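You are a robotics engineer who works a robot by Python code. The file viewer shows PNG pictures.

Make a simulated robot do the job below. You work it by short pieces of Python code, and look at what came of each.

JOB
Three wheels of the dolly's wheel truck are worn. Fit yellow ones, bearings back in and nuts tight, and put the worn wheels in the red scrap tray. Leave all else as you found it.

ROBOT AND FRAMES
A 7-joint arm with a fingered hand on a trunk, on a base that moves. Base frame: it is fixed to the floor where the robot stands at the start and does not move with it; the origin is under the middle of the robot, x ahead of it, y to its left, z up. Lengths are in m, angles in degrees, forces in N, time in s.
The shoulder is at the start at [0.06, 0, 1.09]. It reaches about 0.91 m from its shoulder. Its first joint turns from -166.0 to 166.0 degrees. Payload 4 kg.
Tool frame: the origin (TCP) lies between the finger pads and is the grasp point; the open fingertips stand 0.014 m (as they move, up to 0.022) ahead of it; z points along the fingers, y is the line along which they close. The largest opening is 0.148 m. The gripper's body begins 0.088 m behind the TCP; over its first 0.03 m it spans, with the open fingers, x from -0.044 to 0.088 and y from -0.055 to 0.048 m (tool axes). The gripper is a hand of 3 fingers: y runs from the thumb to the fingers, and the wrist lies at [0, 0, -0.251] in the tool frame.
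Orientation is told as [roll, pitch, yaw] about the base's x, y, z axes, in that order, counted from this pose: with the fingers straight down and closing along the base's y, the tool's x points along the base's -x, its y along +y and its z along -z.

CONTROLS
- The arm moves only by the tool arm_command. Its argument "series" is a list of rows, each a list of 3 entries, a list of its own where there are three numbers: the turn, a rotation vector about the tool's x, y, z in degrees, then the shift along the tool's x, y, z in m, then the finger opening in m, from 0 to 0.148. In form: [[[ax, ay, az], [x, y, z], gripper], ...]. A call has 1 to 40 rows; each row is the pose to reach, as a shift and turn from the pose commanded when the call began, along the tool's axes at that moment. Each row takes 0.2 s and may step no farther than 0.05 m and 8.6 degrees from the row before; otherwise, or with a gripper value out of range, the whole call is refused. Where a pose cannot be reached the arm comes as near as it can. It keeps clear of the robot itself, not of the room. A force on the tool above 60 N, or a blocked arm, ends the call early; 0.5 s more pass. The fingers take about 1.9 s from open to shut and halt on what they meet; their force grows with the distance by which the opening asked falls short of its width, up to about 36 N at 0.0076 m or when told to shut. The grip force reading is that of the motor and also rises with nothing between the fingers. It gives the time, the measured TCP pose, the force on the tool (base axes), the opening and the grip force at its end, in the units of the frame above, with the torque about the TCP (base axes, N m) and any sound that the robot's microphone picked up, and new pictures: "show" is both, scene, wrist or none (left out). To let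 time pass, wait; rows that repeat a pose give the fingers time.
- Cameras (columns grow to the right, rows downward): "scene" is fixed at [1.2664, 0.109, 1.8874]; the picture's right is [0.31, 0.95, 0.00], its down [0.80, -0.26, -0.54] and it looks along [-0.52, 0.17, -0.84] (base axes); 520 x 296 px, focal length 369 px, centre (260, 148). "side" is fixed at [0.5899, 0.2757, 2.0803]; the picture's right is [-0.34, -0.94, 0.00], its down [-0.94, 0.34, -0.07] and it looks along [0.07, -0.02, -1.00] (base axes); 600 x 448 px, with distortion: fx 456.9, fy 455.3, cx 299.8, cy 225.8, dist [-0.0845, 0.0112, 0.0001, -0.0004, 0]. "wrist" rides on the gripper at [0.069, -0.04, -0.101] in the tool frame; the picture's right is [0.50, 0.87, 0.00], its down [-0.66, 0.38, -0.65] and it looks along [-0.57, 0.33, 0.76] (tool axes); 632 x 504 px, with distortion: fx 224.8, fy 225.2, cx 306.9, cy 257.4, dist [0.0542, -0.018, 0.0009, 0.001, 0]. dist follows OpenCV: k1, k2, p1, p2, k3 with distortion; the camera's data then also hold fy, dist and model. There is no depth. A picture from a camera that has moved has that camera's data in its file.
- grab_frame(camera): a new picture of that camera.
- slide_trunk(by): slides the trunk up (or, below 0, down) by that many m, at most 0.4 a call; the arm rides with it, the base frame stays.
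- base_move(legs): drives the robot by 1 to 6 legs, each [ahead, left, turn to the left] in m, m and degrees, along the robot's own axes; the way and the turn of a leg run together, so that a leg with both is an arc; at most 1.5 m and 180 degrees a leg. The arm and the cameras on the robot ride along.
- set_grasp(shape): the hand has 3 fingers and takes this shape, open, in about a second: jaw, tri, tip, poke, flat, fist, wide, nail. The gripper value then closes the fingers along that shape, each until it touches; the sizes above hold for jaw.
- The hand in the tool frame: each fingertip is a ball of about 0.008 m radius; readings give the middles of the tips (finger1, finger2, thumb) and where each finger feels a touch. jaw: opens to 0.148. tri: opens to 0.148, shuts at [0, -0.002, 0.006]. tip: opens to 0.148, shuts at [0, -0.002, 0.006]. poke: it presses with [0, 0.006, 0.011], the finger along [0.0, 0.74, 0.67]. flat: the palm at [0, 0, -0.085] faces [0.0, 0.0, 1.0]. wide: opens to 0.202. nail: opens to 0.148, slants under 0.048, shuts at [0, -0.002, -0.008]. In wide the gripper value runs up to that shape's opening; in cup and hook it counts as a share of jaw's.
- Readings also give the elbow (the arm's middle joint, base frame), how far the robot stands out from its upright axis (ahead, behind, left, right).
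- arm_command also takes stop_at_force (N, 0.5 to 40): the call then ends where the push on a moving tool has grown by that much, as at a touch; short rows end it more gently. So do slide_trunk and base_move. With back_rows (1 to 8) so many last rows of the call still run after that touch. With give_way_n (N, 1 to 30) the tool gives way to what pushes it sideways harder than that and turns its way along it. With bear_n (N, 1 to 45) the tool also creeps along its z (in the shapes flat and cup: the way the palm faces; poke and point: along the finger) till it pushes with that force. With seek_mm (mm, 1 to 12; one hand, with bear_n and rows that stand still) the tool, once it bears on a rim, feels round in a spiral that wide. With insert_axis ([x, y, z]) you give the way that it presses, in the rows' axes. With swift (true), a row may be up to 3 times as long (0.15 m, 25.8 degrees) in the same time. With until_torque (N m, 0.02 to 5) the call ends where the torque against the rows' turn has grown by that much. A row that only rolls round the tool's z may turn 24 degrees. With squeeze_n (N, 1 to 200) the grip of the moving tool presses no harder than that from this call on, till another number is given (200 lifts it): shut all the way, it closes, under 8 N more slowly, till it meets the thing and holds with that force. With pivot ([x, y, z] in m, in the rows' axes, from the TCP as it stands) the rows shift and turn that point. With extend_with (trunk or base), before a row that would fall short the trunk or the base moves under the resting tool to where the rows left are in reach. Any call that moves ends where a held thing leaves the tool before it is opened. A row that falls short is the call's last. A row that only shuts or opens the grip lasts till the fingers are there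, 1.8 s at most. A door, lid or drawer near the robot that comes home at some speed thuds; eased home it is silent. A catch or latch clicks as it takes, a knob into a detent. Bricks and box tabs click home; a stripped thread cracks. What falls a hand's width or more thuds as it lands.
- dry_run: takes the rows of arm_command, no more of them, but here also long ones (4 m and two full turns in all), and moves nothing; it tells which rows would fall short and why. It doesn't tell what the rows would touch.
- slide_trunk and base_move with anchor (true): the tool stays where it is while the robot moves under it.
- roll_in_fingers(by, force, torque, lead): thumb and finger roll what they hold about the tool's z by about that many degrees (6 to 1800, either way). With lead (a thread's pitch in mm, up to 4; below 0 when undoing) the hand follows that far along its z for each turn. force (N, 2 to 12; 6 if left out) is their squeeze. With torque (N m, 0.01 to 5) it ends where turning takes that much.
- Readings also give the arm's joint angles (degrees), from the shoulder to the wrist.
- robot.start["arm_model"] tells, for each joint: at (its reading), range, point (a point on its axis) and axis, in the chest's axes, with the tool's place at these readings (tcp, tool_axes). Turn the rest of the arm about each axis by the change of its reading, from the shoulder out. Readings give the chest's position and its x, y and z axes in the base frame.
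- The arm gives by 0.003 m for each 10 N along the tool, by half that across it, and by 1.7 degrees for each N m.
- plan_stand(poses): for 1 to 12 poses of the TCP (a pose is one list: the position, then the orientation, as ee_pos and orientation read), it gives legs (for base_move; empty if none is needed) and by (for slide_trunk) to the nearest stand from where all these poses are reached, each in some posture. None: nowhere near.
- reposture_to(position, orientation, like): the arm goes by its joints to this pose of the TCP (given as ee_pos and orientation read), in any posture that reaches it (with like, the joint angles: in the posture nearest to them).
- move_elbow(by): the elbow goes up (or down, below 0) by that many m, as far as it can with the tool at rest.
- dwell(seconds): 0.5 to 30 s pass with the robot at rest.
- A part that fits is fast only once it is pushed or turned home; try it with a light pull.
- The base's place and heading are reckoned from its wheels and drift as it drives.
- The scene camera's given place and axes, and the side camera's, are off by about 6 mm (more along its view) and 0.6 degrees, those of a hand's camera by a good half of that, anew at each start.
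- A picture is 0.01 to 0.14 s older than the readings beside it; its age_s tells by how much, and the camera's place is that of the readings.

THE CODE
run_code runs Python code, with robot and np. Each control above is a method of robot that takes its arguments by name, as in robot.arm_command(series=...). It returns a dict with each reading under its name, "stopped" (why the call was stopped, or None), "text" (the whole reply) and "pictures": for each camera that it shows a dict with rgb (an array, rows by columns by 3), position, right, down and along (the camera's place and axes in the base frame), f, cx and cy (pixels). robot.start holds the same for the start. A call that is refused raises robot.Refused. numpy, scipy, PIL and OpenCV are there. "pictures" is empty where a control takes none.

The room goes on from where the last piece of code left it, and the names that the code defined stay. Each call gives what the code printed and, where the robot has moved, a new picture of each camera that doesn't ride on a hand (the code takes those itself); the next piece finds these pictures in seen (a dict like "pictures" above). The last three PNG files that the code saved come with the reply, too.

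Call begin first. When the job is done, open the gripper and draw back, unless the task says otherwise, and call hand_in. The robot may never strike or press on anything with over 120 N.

Request:
begin()

```text
The code runs in /workdir/runs/start0.
time_s: 0.0
ee_pos: [0.3863, -0.0806, 1.1215]
orientation: [0.0, 0.1, 0.0]
contact_force: [-0.4, 0.5, 0.8]
moment: [0.03, 0.01, -0.01]
width: 0.1479
grasp_force: 0.1
shape: jaw
fingertips: [[0.0713, 0.0416, 0.0062], [-0.0708, 0.0418, 0.0056], [-0.0003, -0.0821, 0.0061]]
joint angles: [-36.9, -5.5, -47.5, 109.9, -4.3, 73.9, -99.2]
elbow: [0.07, -0.0241, 1.4263]
trunk travel left (down, up): [-0.525, 0.065]
robot x, y, heading: [0.0012, -0.0002, -0.1]
stands out: [0.469, 0.285, 0.338, 0.261]
chest position: [0.0005, 0.0, 1.0892]
chest axes: [[1.0, 0.0, 0.0], [0.0, 1.0, 0.0], [0.0, 0.0, 1.0]]
at 0 s; pictures: scene, side
```

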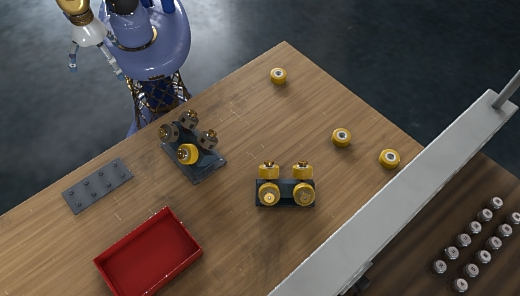

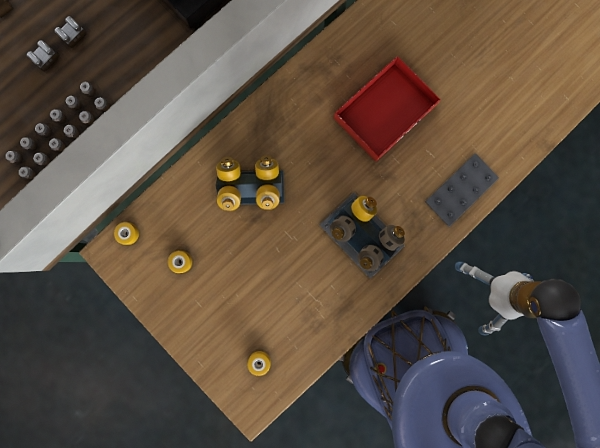

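```python
import numpy as np, cv2
from PIL import Image
s=robot.start
for k,v in s.items():
    if k not in('pictures','text'): print(k,v)
for k,p in s['pictures'].items():
    print(k,{a:b for a,b in p.items() if a!='rgb'})
def save(img,name,scale=1,box=None):
    if isinstance(img,dict): img=img['rgb']
    im=Image.fromarray(np.asarray(img).astype(np.uint8))
    if box: im=im.crop(box)
    if scale!=1: im=im.resize((int(im.width*scale),int(im.height*scale)),Image.LANCZOS)
    im.save(name)
save(s['pictures']['side'],'a.png',4,(190,130,510,300))
save(s['pictures']['scene'],'b.png',4,(40,80,360,230))
w=robot.grab_frame(camera='wrist')
print(w.keys())
print(w['text'] if 'text' in w else '')
```

```text
stopped None
time_s 0.0
ee_pos [0.3863, -0.0806, 1.1215]
orientation [0.0, 0.1, 0.0]
contact_force [-0.4, 0.5, 0.8]
moment [0.03, 0.01, -0.01]
width 0.1479
grasp_force 0.1
shape jaw
fingertips [[0.0713, 0.0416, 0.0062], [-0.0708, 0.0418, 0.0056], [-0.0003, -0.0821, 0.0061]]
joint angles [-36.9, -5.5, -47.5, 109.9, -4.3, 73.9, -99.2]
elbow [0.07, -0.0241, 1.4263]
trunk travel left (down, up) [-0.525, 0.065]
robot x, y, heading [0.0012, -0.0002, -0.1]
stands out [0.469, 0.285, 0.338, 0.261]
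chest position [0.0005, 0.0, 1.0892]
chest axes [[1.0, 0.0, 0.0], [0.0, 1.0, 0.0], [0.0, 0.0, 1.0]]
arm_model {'at': [-36.95, -5.53, -47.46, 109.93, -4.25, 73.85, -99.2], 'range': [[-164.0, 164.0], [-84.0, 118.0], [-147.0, 147.0], [2.0, 147.0], [-164.0, 164.0], [-115.0, 115.0], [-172.0, 172.0]], 'point': [[0.06, 0.0, -0.1617], [0.06, -0.0001, 0.0002], [0.0522, -0.0059, 0.1007], [0.0699, -0.0263, 0.3376], [0.1776, -0.0465, 0.3438], [0.3861, -0.0802, 0.2827], [0.3861, -0.0802, 0.2127]], 'axis': [[0.0, 0.0, -1.0], [-0.6011, 0.7992, 0.0], [-0.0771, -0.058, 0.9953], [0.1797, 0.9812, 0.0711], [0.9482, -0.1535, -0.278], [0.1598, 0.9872, -0.0001], [0.0, -0.0001, -1.0]], 'slides': [False, False, False, False, False, False, False], 'tcp': [0.3861, -0.0803, 0.032], 'tool_axes': [[-1.0, 0.0, 0.0], [0.0, 1.0, -0.0001], [0.0, -0.0001, -1.0]]}
scene {'position': array([1.2664, 0.109 , 1.8874]), 'right': array([0.3071, 0.9517, 0.    ]), 'down': array([ 0.7998, -0.2581, -0.542 ]), 'along': array([-0.5158,  0.1664, -0.8404]), 'f': 369.4, 'cx': 260.0, 'cy': 148.0, 'age_s': 0.082}
wrist {'position': array([ 0.317 , -0.1201,  1.2223]), 'right': array([-5.002e-01,  8.659e-01, -2.000e-04]), 'down': array([0.6542, 0.3782, 0.655 ]), 'along': array([ 0.5673,  0.3275, -0.7557]), 'f': 224.8, 'cx': 306.9, 'cy': 257.4, 'fy': 225.2, 'dist': array([ 0.0542, -0.018 ,  0.0009,  0.001 ,  0.    ]), 'model': 'radial', 'age_s': 0.032}
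side {'position': array([0.5899, 0.2757, 2.0803]), 'right': array([-0.3387, -0.9409,  0.    ]), 'down': array([-0.9384,  0.3378, -0.0734]), 'along': array([ 0.069 , -0.0249, -0.9973]), 'f': 456.9, 'cx': 299.8, 'cy': 225.8, 'fy': 455.3, 'dist': array([-0.0845,  0.0112,  0.0001, -0.0004,  0.    ]), 'model': 'radial', 'age_s': 0.112}
dict_keys(['stopped', 'text', 'taken', 'pictures'])
taken
at 0 s; pictures: a.png, b.png
```

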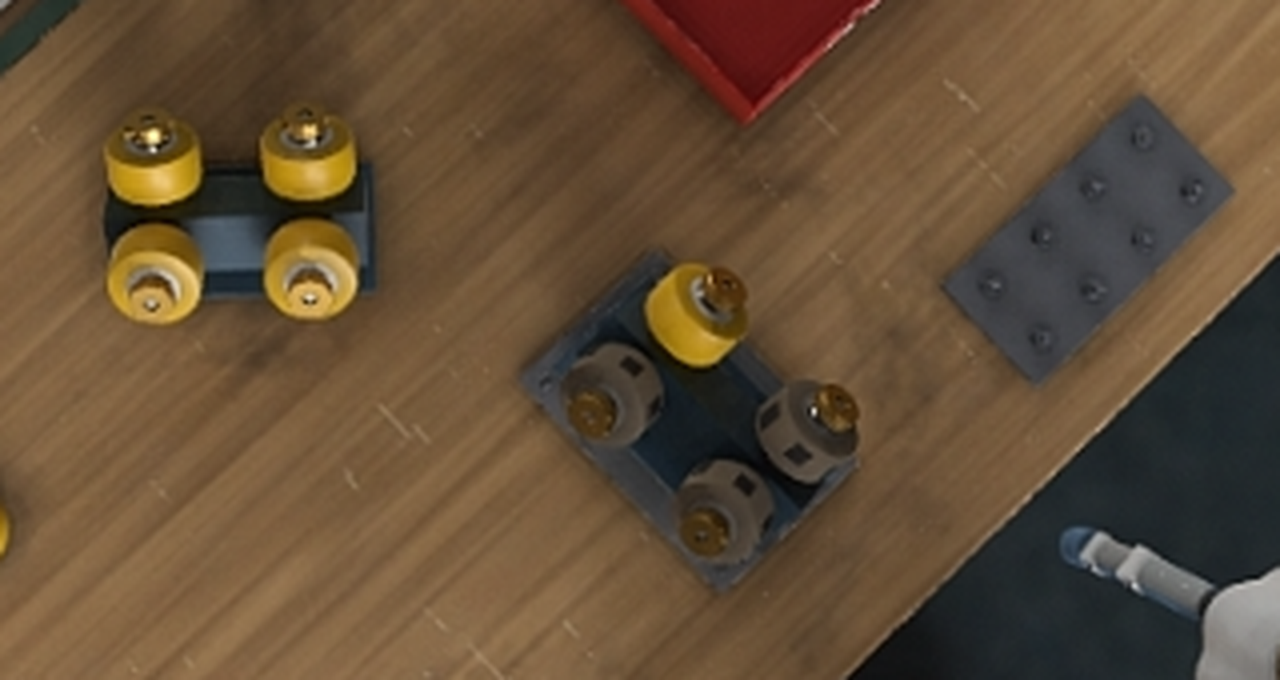

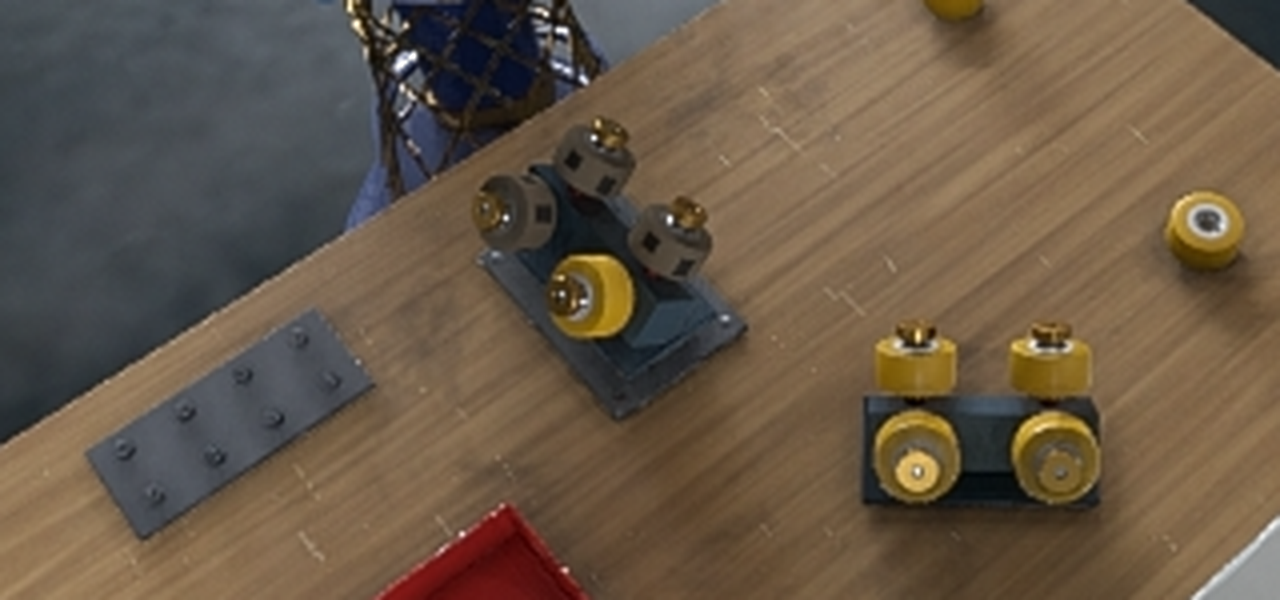

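```python
from scipy.spatial.transform import Rotation as Rot
def camK(c):
    return np.array([[c['f'],0,c['cx']],[0,c.get('fy',c['f']),c['cy']],[0,0,1.]]), np.array(c.get('dist',np.zeros(5)),float)
def camR(c): return np.array([c['right'],c['down'],c['along']],float)
def ray(c,u,v):
    K,d=camK(c)
    p=cv2.undistortPointsIter(np.array([[[u,v]]],float),K,d,None,None,(cv2.TERM_CRITERIA_COUNT|cv2.TERM_CRITERIA_EPS,100,1e-10))[0,0]
    r=camR(c).T@np.array([p[0],p[1],1.]); return np.array(c['position'],float), r/np.linalg.norm(r)
def proj(c,P):
    K,d=camK(c); P=np.atleast_2d(np.array(P,float))
    Q=(P-np.array(c['position']))@camR(c).T
    return cv2.projectPoints(Q,np.zeros(3),np.zeros(3),K,d)[0][:,0]
def tri(obs):
    A=np.zeros((3,3));b=np.zeros(3);rs=[]
    for c,u,v in obs:
        o,r=ray(c,u,v);M=np.eye(3)-np.outer(r,r);A+=M;b+=M@o;rs.append((o,M))
    P=np.linalg.solve(A,b)
    return P,[round(float(np.linalg.norm(M@(P-o))),4) for o,M in rs]
def onz(c,u,v,z):
    o,r=ray(c,u,v);return o+r*(z-o[2])/r[2]
np.set_printoptions(precision=4,suppress=True)
sc=s['pictures']['scene'];sd=s['pictures']['side']
def A(u,v): return (sd,190+u/4-0.375,130+v/4-0.375)
def B(u,v): return (sc,40+u/4-0.375,80+v/4-0.375)
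for n,a,b in [('nutY',(725,288),(566,295)),('nut near-right',(838,405),(488,209)),('nut near-left',(703,535),(608,131)),('nut far-left',(590,412),(688,212)),
 ('peg corner1',(945,288),(372,385)),('peg corner2',(1037,383),(315,310)),('peg c3',(1235,190),(87,455)),('peg c4',(1142,95),(143,540)),
 ('plate c',(655,250),(620,418)),('plate c',(520,380),(748,328)),('traycorner',(748,122),(508,505))]:
    print(n,tri([A(*a),B(*b)]))
for a,b in [((259,364),(278.5,74)),((179.5,262),(342,135.5)),((125.5,233),(390,156))]:
    print(tri([(sd,*a),(sc,*b)]))
save(w['pictures']['wrist'],'a.png',2)
```

```text
nutY (array([0.6625, 0.0666, 0.988 ]), [0.0006, 0.0006])
nut near-right (array([0.5728, 0.0272, 0.9912]), [0.0013, 0.0013])
nut near-left (array([0.527 , 0.129 , 0.9895]), [0.0029, 0.0029])
nut far-left (array([0.6193, 0.1683, 0.9888]), [0.0017, 0.0017])
peg corner1 (array([ 0.6201, -0.0974,  0.8713]), [0.0025, 0.0025])
peg corner2 (array([ 0.5392, -0.1317,  0.8747]), [0.0022, 0.0022])
peg c3 (array([ 0.6157, -0.3101,  0.8731]), [0.0024, 0.0024])
peg c4 (array([ 0.6984, -0.274 ,  0.8713]), [0.0022, 0.0022])
plate c (array([0.7096, 0.0794, 0.8755]), [0.0014, 0.0014])
plate c (array([0.6586, 0.1938, 0.8696]), [0.001, 0.001])
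traycorner (array([ 0.7665, -0.0087,  0.8965]), [0.0051, 0.0051])
(array([0.3726, 0.4667, 0.8977]), [0.0018, 0.0018])
(array([0.6898, 0.576 , 0.8895]), [0.002, 0.002])
(array([0.8103, 0.6862, 0.8924]), [0.0015, 0.0015])
at 0 s; pictures: a.png
```

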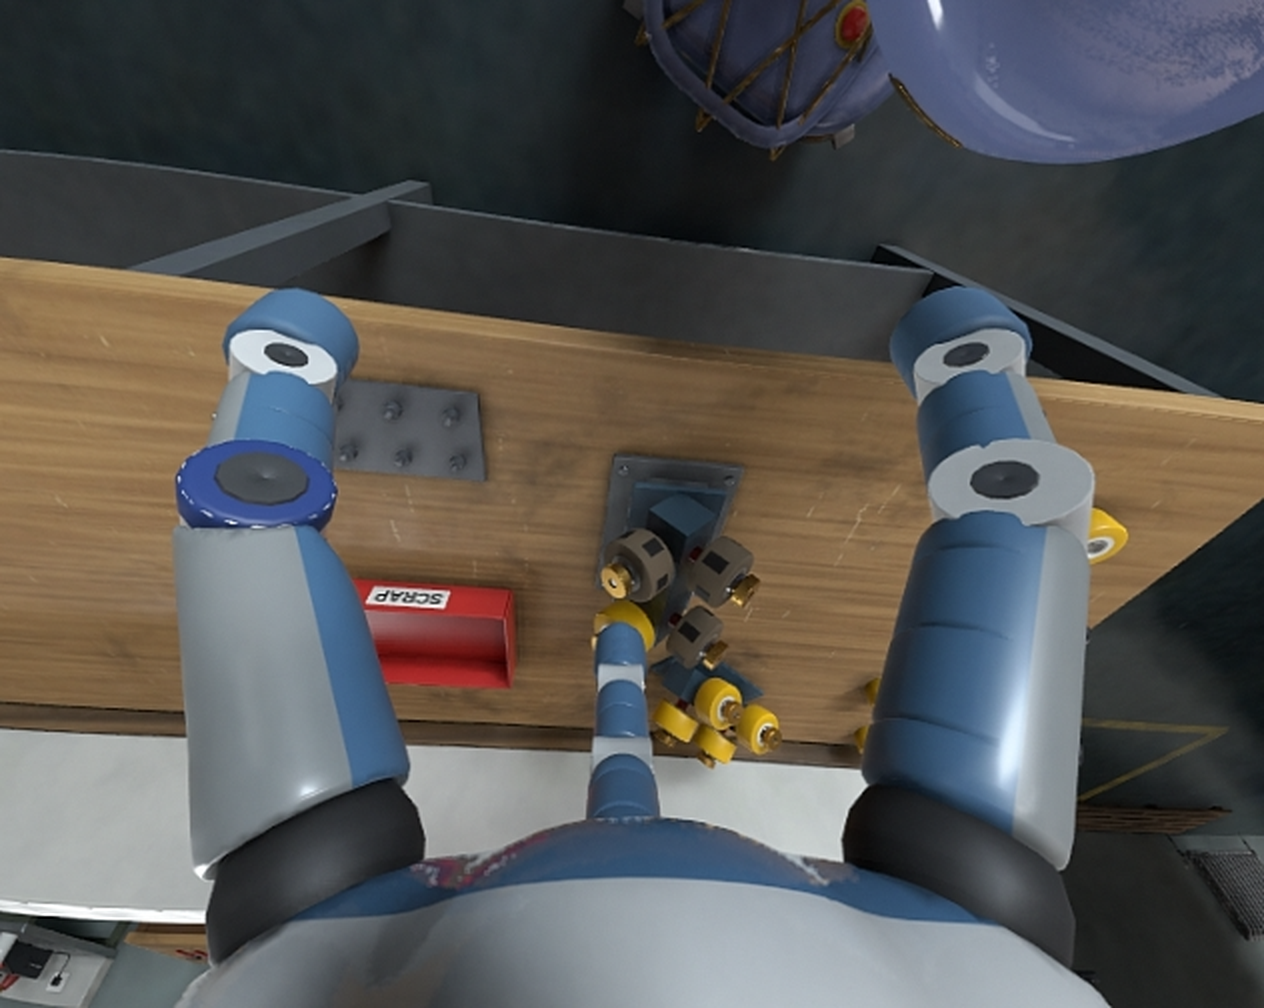

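```python
R0=np.diag([-1.,1,-1])
def ori2R(o): return Rot.from_euler('xyz',o,degrees=True).as_matrix()@R0
def R2ori(R): return Rot.from_matrix(R@R0).as_euler('xyz',degrees=True)
class St: pass
S=St(); S.r=s; S.g=0.148; S.log=[]
def upd(r):
    if 'ee_pos' in r: S.r=r
    return r
def pose(): return np.array(S.r['ee_pos'],float), ori2R(S.r['orientation'])
def brief(r=None,tag=''):
    r=r or S.r
    print(tag,'t',r['time_s'],'p',r['ee_pos'],'o',r['orientation'],'F',r['contact_force'],'M',r['moment'],'w',r['width'],'gf',r['grasp_force'],'stop:',r['stopped'])
    ex={k:v for k,v in r.items() if k not in s and k not in('pictures',)}
    if ex: print('   ',ex)
def mkrows(p0,Ra,p1,Rb,g,step=0.04,astep=8.0,n=None):
    d=Ra.T@(np.array(p1)-p0); rv=Rot.from_matrix(Ra.T@Rb).as_rotvec(degrees=True)
    if n is None: n=max(1,int(np.ceil(max(np.linalg.norm(d)/step,np.linalg.norm(rv)/astep))))
    return [[(rv*i/n).tolist(),(d*i/n).tolist(),float(g)] for i in range(1,n+1)]
def cmd(rows,**k):
    k.setdefault('show','none')
    r=upd(robot.arm_command(series=rows,**k)); S.g=rows[-1][2]; return r
def goto(p,R=None,g=None,step=0.04,astep=8.0,hold=0,quiet=False,**k):
    if g is None: g=S.g
    for it in range(6):
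        p0,Ra=pose(); Rb=Ra if R is None else R; R=Rb
        rows=mkrows(p0,Ra,p,Rb,g,step,astep)
        last=len(rows)+hold<=40
        rows=rows+[rows[-1]]*hold if last else rows[:38]
        r=cmd(rows,**k)
        if r['stopped'] or last: break
    if not quiet or r['stopped']: brief(r)
    return r
def dry(p,R):
    p0,Ra=pose()
    return robot.dry_run(series=mkrows(p0,Ra,p,R,S.g,n=4))['text']
def wr(): return robot.grab_frame(camera='wrist')['pictures']['wrist']
def Rdown(yaw): return ori2R([0,0,yaw])
print(dry([0.55,0.08,1.12],Rdown(0)))
for px in [(252,440),(82,252),(599,105)]: print(onz(sd,*px,0.87))
```

```text
every row is in reach
fingertips at the last pose, as now bent (base frame): [[0.479, 0.121, 1.114], [0.621, 0.121, 1.115], [0.55, -0.002, 1.115]]
[0.1853 0.5541 0.87  ]
[0.8057 0.822  0.87  ]
[ 0.7106 -0.6695  0.87  ]
at 0 s; pictures: scene, side
```

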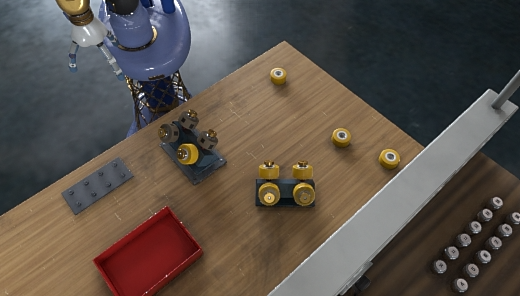

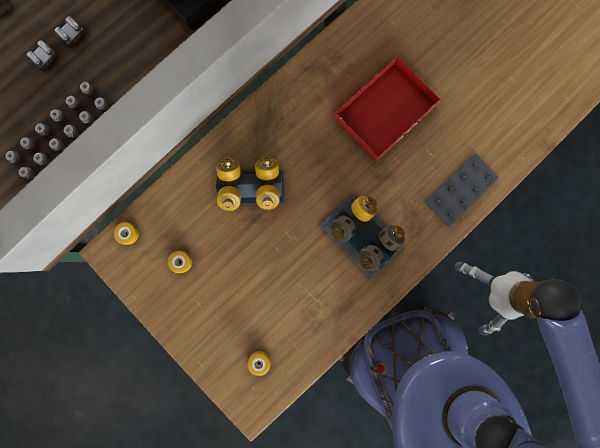

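```python
goto([0.53,0.075,1.10],Rdown(0))
w1=wr(); save(w1,'a.png',2)
goto([0.55,0.085,1.035],Rdown(0))
w2=wr(); save(w2,'b.png',2)
print(S.r['text'])
```

```text
t 2.3 p [0.5332, 0.0742, 1.1001] o [0.0, 0.1, 0.0] F [-0.6, 0.2, -0.8] M [0.01, 0.04, -0.02] w 0.1479 gf 0.0 stop: None
    {"joints allow a turn about the tool's z of": [300.0, -90.0]}
 t 3.3 p [0.5491, 0.0868, 1.0339] o [0.0, 0.1, 0.0] F [-0.1, 0.7, -0.2] M [0.03, 0.01, 0.0] w 0.1479 gf 0.1 stop: None
    {"joints allow a turn about the tool's z of": [300.0, -90.0]}
time_s: 3.3
ee_pos: [0.5491, 0.0868, 1.0339]
orientation: [0.0, 0.1, 0.0]
contact_force: [-0.1, 0.7, -0.2]
moment: [0.03, 0.01, 0.0]
width: 0.1479
grasp_force: 0.1
shape: jaw
fingertips: [[0.0713, 0.0416, 0.0062], [-0.0708, 0.0418, 0.0056], [-0.0003, -0.0821, 0.0061]]
joint angles: [-35.9, 30.9, -37.3, 85.9, 19.4, 69.8, -94.3]
elbow: [0.2324, 0.1024, 1.3632]
joints allow a turn about the tool's z of: [300.0, -90.0]
trunk travel left (down, up): [-0.525, 0.065]
robot x, y, heading: [0.0012, -0.0002, -0.1]
stands out: [0.631, 0.285, 0.338, 0.261]
chest position: [0.0007, 0.0, 1.0895]
chest axes: [[1.0, 0.0, -0.0002], [0.0, 1.0, -0.0001], [0.0002, 0.0001, 1.0]]
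at 3 s; pictures: scene, side, a.png, b.png
```

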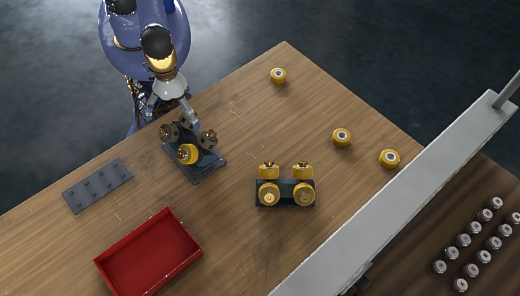

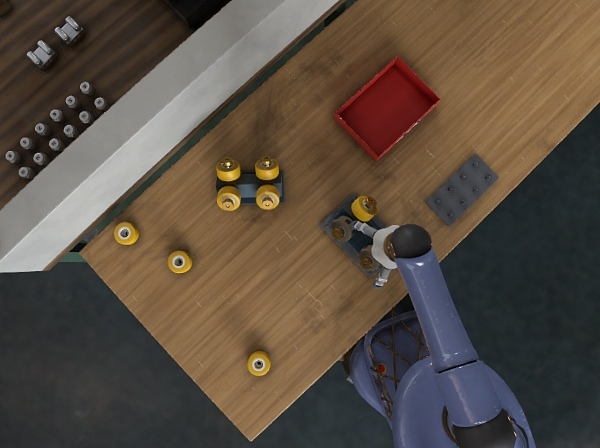

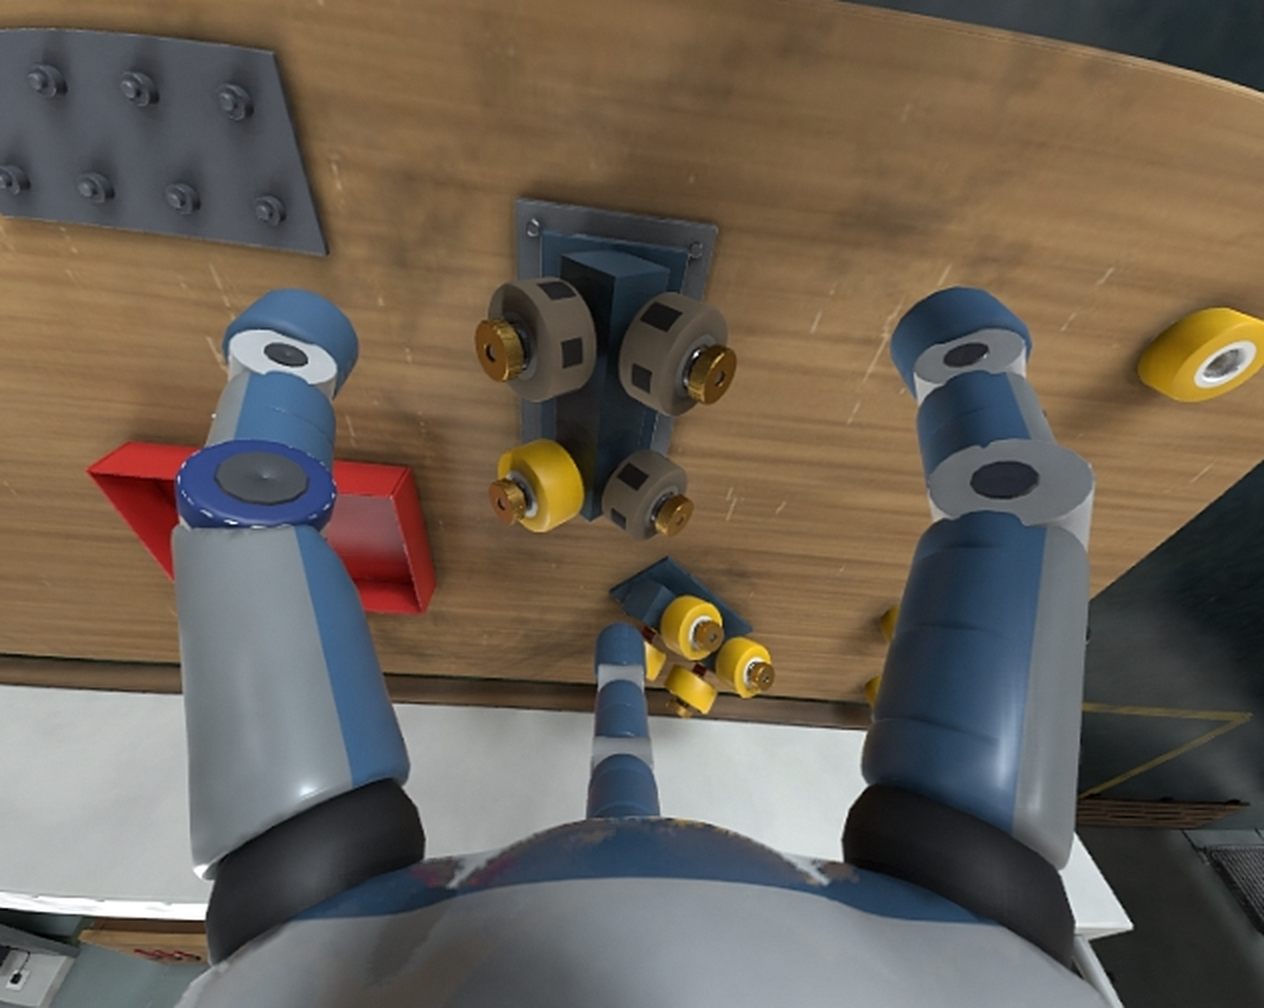

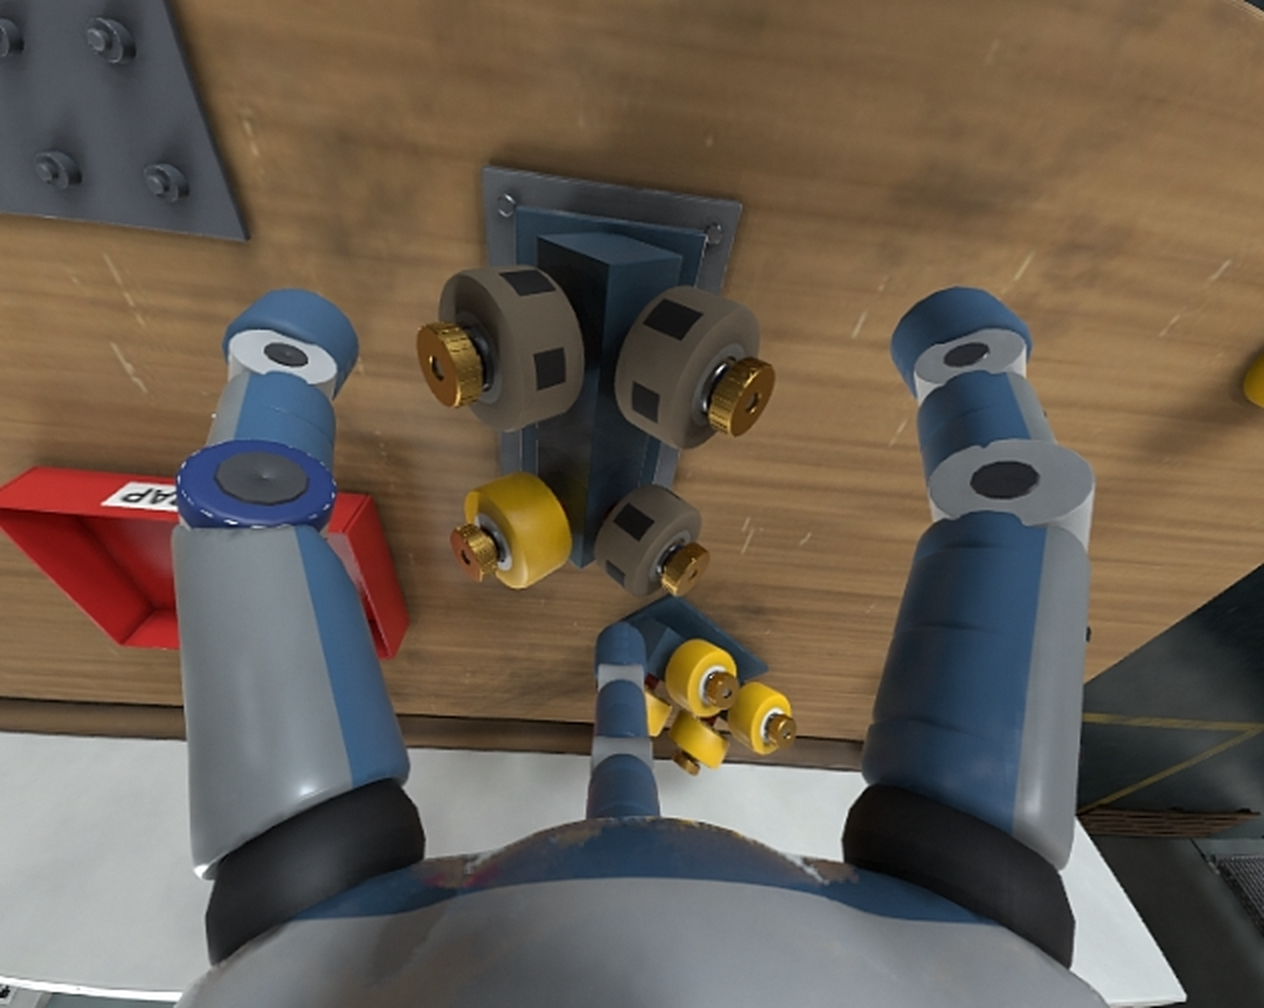

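```python
save(w2,'a.png',6,(195,115,405,305))
r=upd(robot.dwell(seconds=0.5)); brief()
w2b=wr()
print(w2['position'],w2b['position'])
goto([0.58,0.105,1.03],Rdown(-6.7),hold=2)
w3=wr(); save(w3,'b.png',6,(195,65,405,255))
```

```text
t 3.8 p [0.5489, 0.0869, 1.0342] o [0.0, 0.1, 0.0] F [0.0, -0.4, 0.2] M [0.01, 0.0, 0.02] w 0.1479 gf 0.1 stop: None
    {'mean force': [0.0, -0.03, 0.02]}
[0.4802 0.0466 1.1351] [0.4799 0.0467 1.1354]
 t 4.7 p [0.5764, 0.105, 1.0289] o [0.0, 0.0, -6.4] F [-0.2, 0.5, -0.1] M [0.0, -0.04, -0.01] w 0.1479 gf 0.2 stop: None
    {'mean force': [0.66, 0.2, 0.19], "joints allow a turn about the tool's z of": [280.0, -100.0]}
at 5 s; pictures: scene, side, a.png, b.png
```

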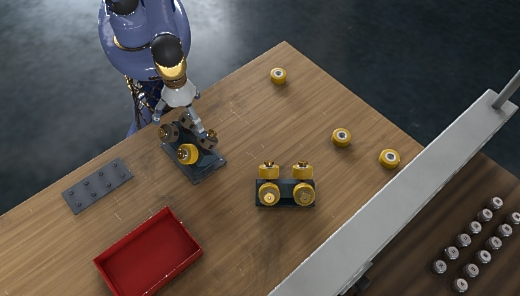

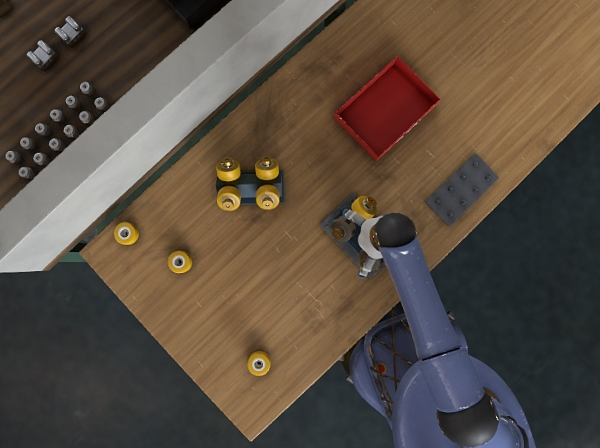

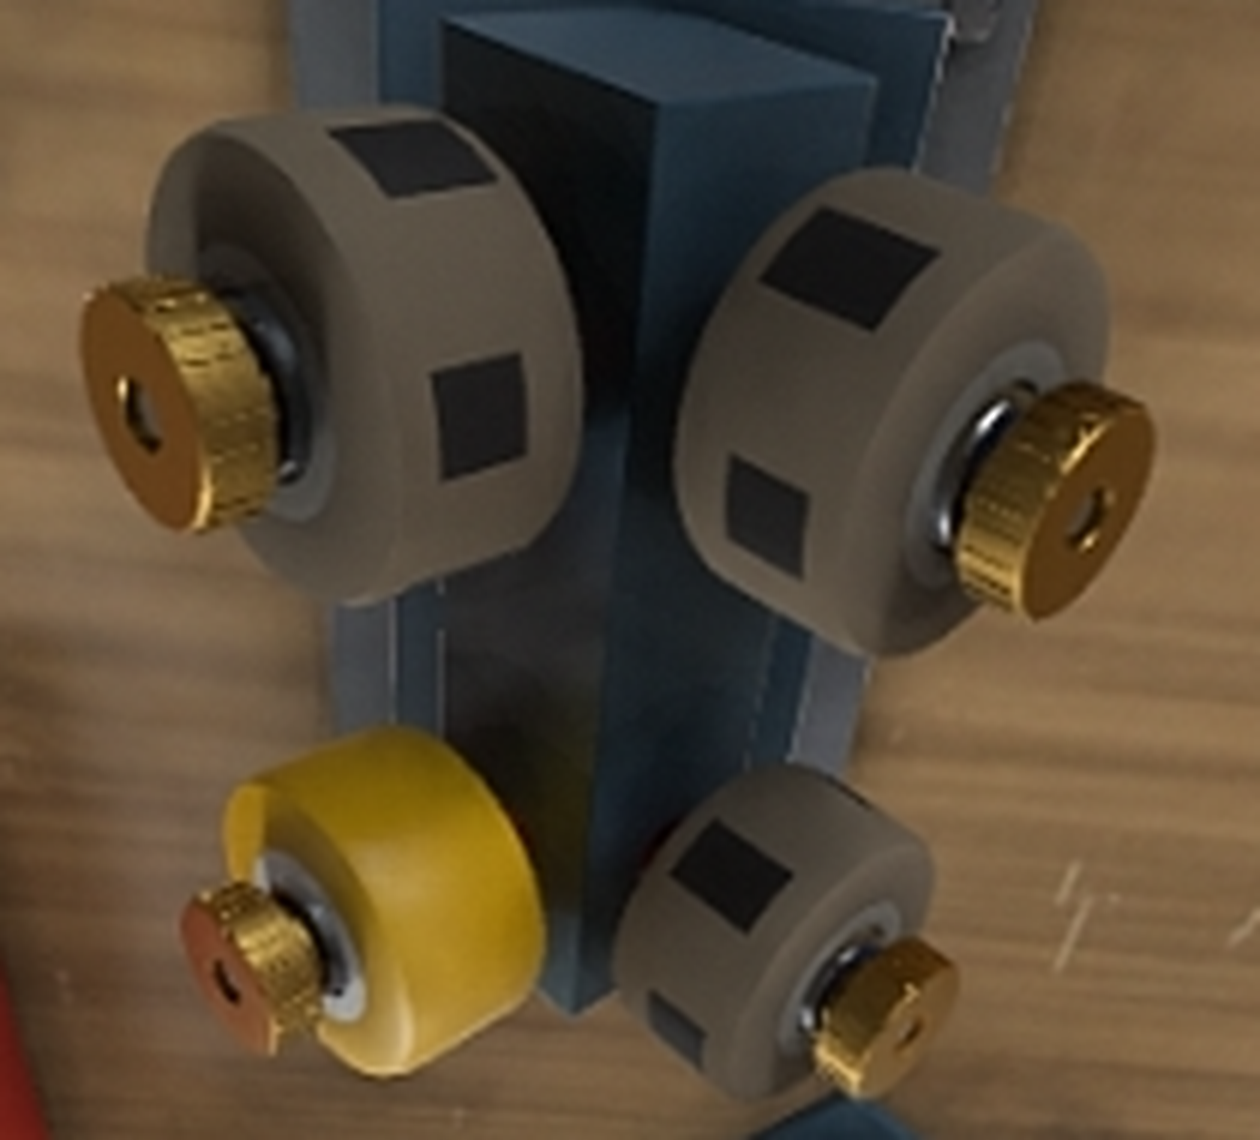

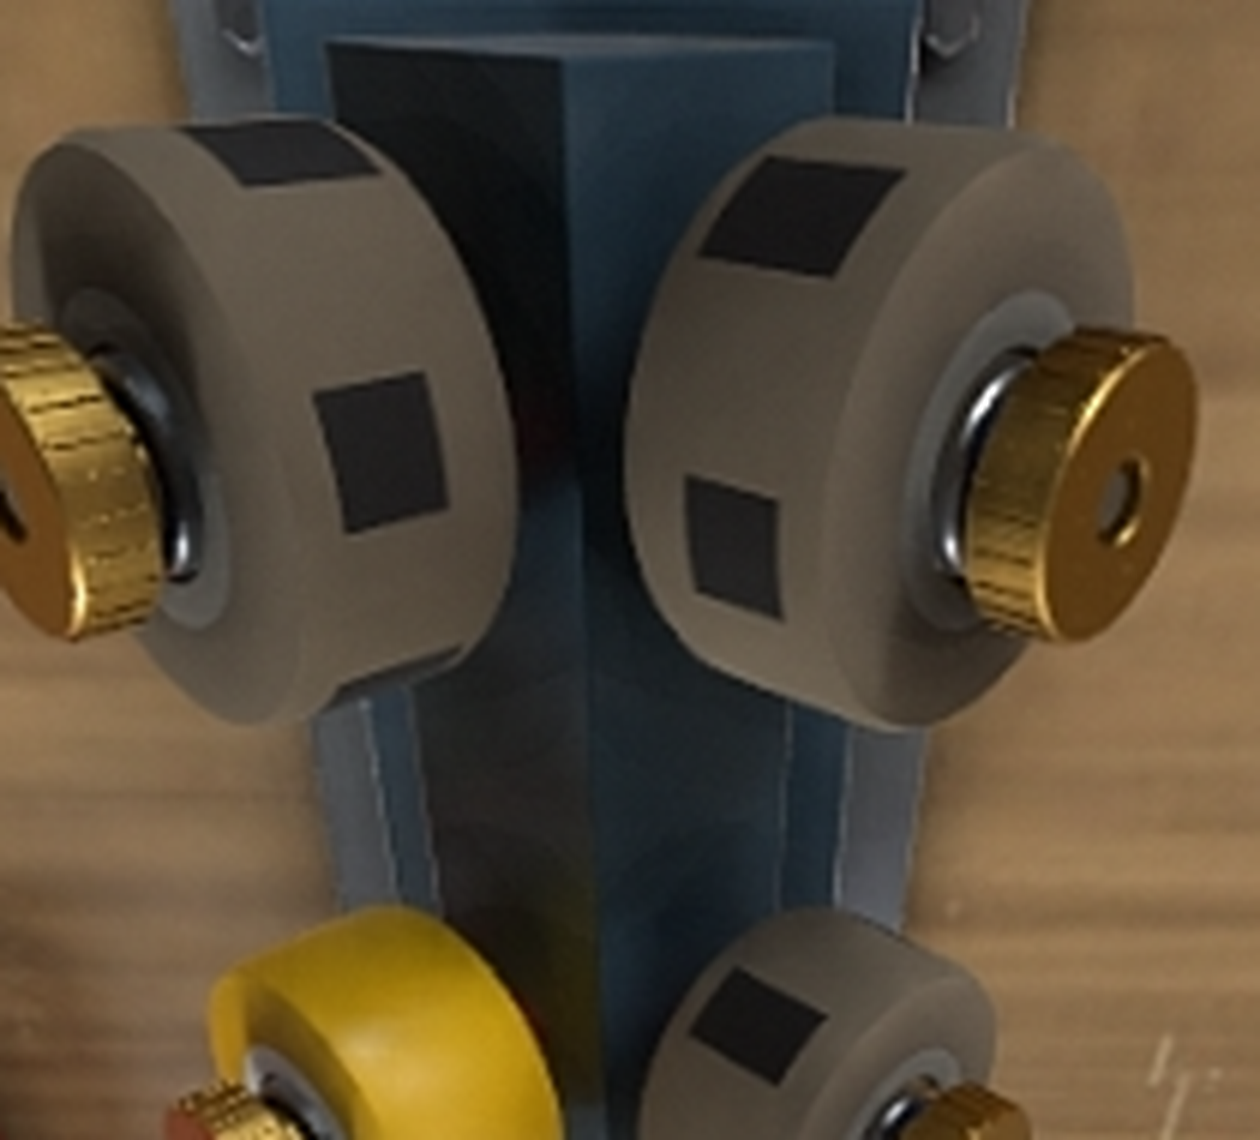

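```python
import datetime, pickle
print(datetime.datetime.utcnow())
def settle(sec=0.5):
    return upd(robot.dwell(seconds=sec))
def view():
    c=wr(); c=dict(c); p,R=pose(); c['tp']=p; c['tR']=R; return c
views=[]
def tiltR(yaw,tdir,tilt):
    # tool leaning: hand (−z) leans towards azimuth tdir by tilt
    ax=np.array([-np.sin(np.radians(tdir)),np.cos(np.radians(tdir)),0])
    return Rot.from_rotvec(ax*np.radians(tilt)).as_matrix()@Rdown(yaw)
C=np.array([0.59,0.095,0.99])
plan=[([0.58,0.105,1.07],Rdown(-6.7)),([0.58,0.10,1.06],Rdown(40)),([0.58,0.10,1.06],Rdown(80)),([0.56,0.13,1.08],tiltR(30,113,20)),([0.52,0.19,1.07],tiltR(0,113,35)),
 ([0.54,0.17,1.08],tiltR(-60,113,25)),([0.58,0.10,1.06],Rdown(-60)),([0.58,0.09,1.06],Rdown(-120)),([0.57,0.08,1.07],Rdown(-175)),([0.58,0.05,1.08],tiltR(-100,-67,25)),([0.60,0.0,1.07],tiltR(-20,-67,35)),([0.58,0.03,1.08],tiltR(40,-67,20))]
for p,R in plan:
    goto(p,R,quiet=True); settle(); brief(); views.append(view())
def mosaic(ims,nc,sc=1.0):
    ims=[i['rgb'] if isinstance(i,dict) else i for i in ims]
    ims=[cv2.resize(np.asarray(i,np.uint8),None,fx=sc,fy=sc,interpolation=cv2.INTER_AREA if sc<1 else cv2.INTER_CUBIC) for i in ims]
    while len(ims)%nc: ims.append(np.zeros_like(ims[0]))
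    return np.vstack([np.hstack(ims[i:i+nc]) for i in range(0,len(ims),nc)])
save(mosaic(views[:6],3),'a.png'); save(mosaic(views[6:],3),'b.png')
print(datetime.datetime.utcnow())
```

```text
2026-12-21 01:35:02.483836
 t 6.1 p [0.5812, 0.1045, 1.0727] o [-0.1, -0.5, -6.9] F [-1.1, 0.1, 0.4] M [-0.03, 0.01, -0.02] w 0.1479 gf 0.1 stop: None
    {'mean force': [0.34, -0.29, 0.28]}
 t 8.3 p [0.5792, 0.0993, 1.0607] o [0.1, 0.1, 39.8] F [-0.4, -0.1, 0.5] M [0.04, 0.02, 0.01] w 0.1479 gf 0.0 stop: None
    {'mean force': [-0.25, -0.07, 0.19]}
 t 10.5 p [0.5809, 0.0997, 1.0591] o [0.2, -0.2, 79.9] F [0.1, 0.5, -0.3] M [0.0, 0.0, 0.0] w 0.1479 gf 0.1 stop: None
    {'mean force': [0.02, 0.14, 0.04]}
 t 12.7 p [0.5601, 0.1302, 1.0802] o [-20.0, 2.4, 29.7] F [-0.2, 0.5, -0.4] M [0.01, -0.01, 0.01] w 0.1479 gf 0.0 stop: None
    {'mean force': [0.01, -0.04, -0.31]}
 t 14.6 p [0.5182, 0.1904, 1.0702] o [-32.9, -13.1, 3.8] F [-0.6, -0.6, 0.1] M [-0.01, -0.02, 0.0] w 0.1479 gf 0.1 stop: None
    {'mean force': [-0.17, 0.05, -0.25]}
 t 17.1 p [0.5407, 0.1689, 1.0789] o [-3.3, -24.6, -59.2] F [0.4, 0.6, 0.0] M [-0.02, -0.01, 0.0] w 0.1479 gf 0.0 stop: None
    {'mean force': [0.04, 0.06, 0.07]}
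 t 19.4 p [0.5815, 0.1017, 1.0591] o [0.0, 0.0, -60.0] F [-0.4, -0.6, -1.2] M [0.03, 0.0, 0.0] w 0.1479 gf 0.1 stop: None
    {'mean force': [0.09, -0.26, 0.11]}
 t 22.0 p [0.5785, 0.0891, 1.0616] o [0.0, 0.1, -119.9] F [0.6, 0.2, -0.7] M [0.02, -0.02, -0.01] w 0.1479 gf 0.0 stop: None
    {'mean force': [0.05, -0.3, -0.47]}
 t 24.2 p [0.5707, 0.0798, 1.0705] o [-0.1, 0.2, -174.9] F [-0.4, 0.2, -0.3] M [0.02, 0.0, -0.01] w 0.1479 gf 0.0 stop: None
    {'mean force': [-0.23, -0.12, -0.58]}
 t 27.2 p [0.5799, 0.049, 1.0808] o [-14.5, 20.4, -102.9] F [-0.5, -0.8, -0.2] M [-0.04, -0.02, 0.0] w 0.1479 gf 0.2 stop: None
    {'mean force': [0.35, -0.37, 0.04]}
 t 30.3 p [0.6013, 0.0017, 1.0682] o [27.3, 22.9, -14.5] F [-0.5, -0.4, 0.5] M [-0.02, -0.01, 0.03] w 0.1479 gf 0.0 stop: None
    {'mean force': [-0.04, 0.21, -0.01]}
 t 32.7 p [0.5787, 0.0306, 1.0806] o [19.2, -5.9, 39.4] F [0.3, 0.0, -0.8] M [0.0, -0.03, 0.01] w 0.1479 gf 0.1 stop: None
    {'mean force': [-0.12, -0.17, 0.08]}
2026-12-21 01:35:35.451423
at 33 s; pictures: scene, side, a.png, b.png
```

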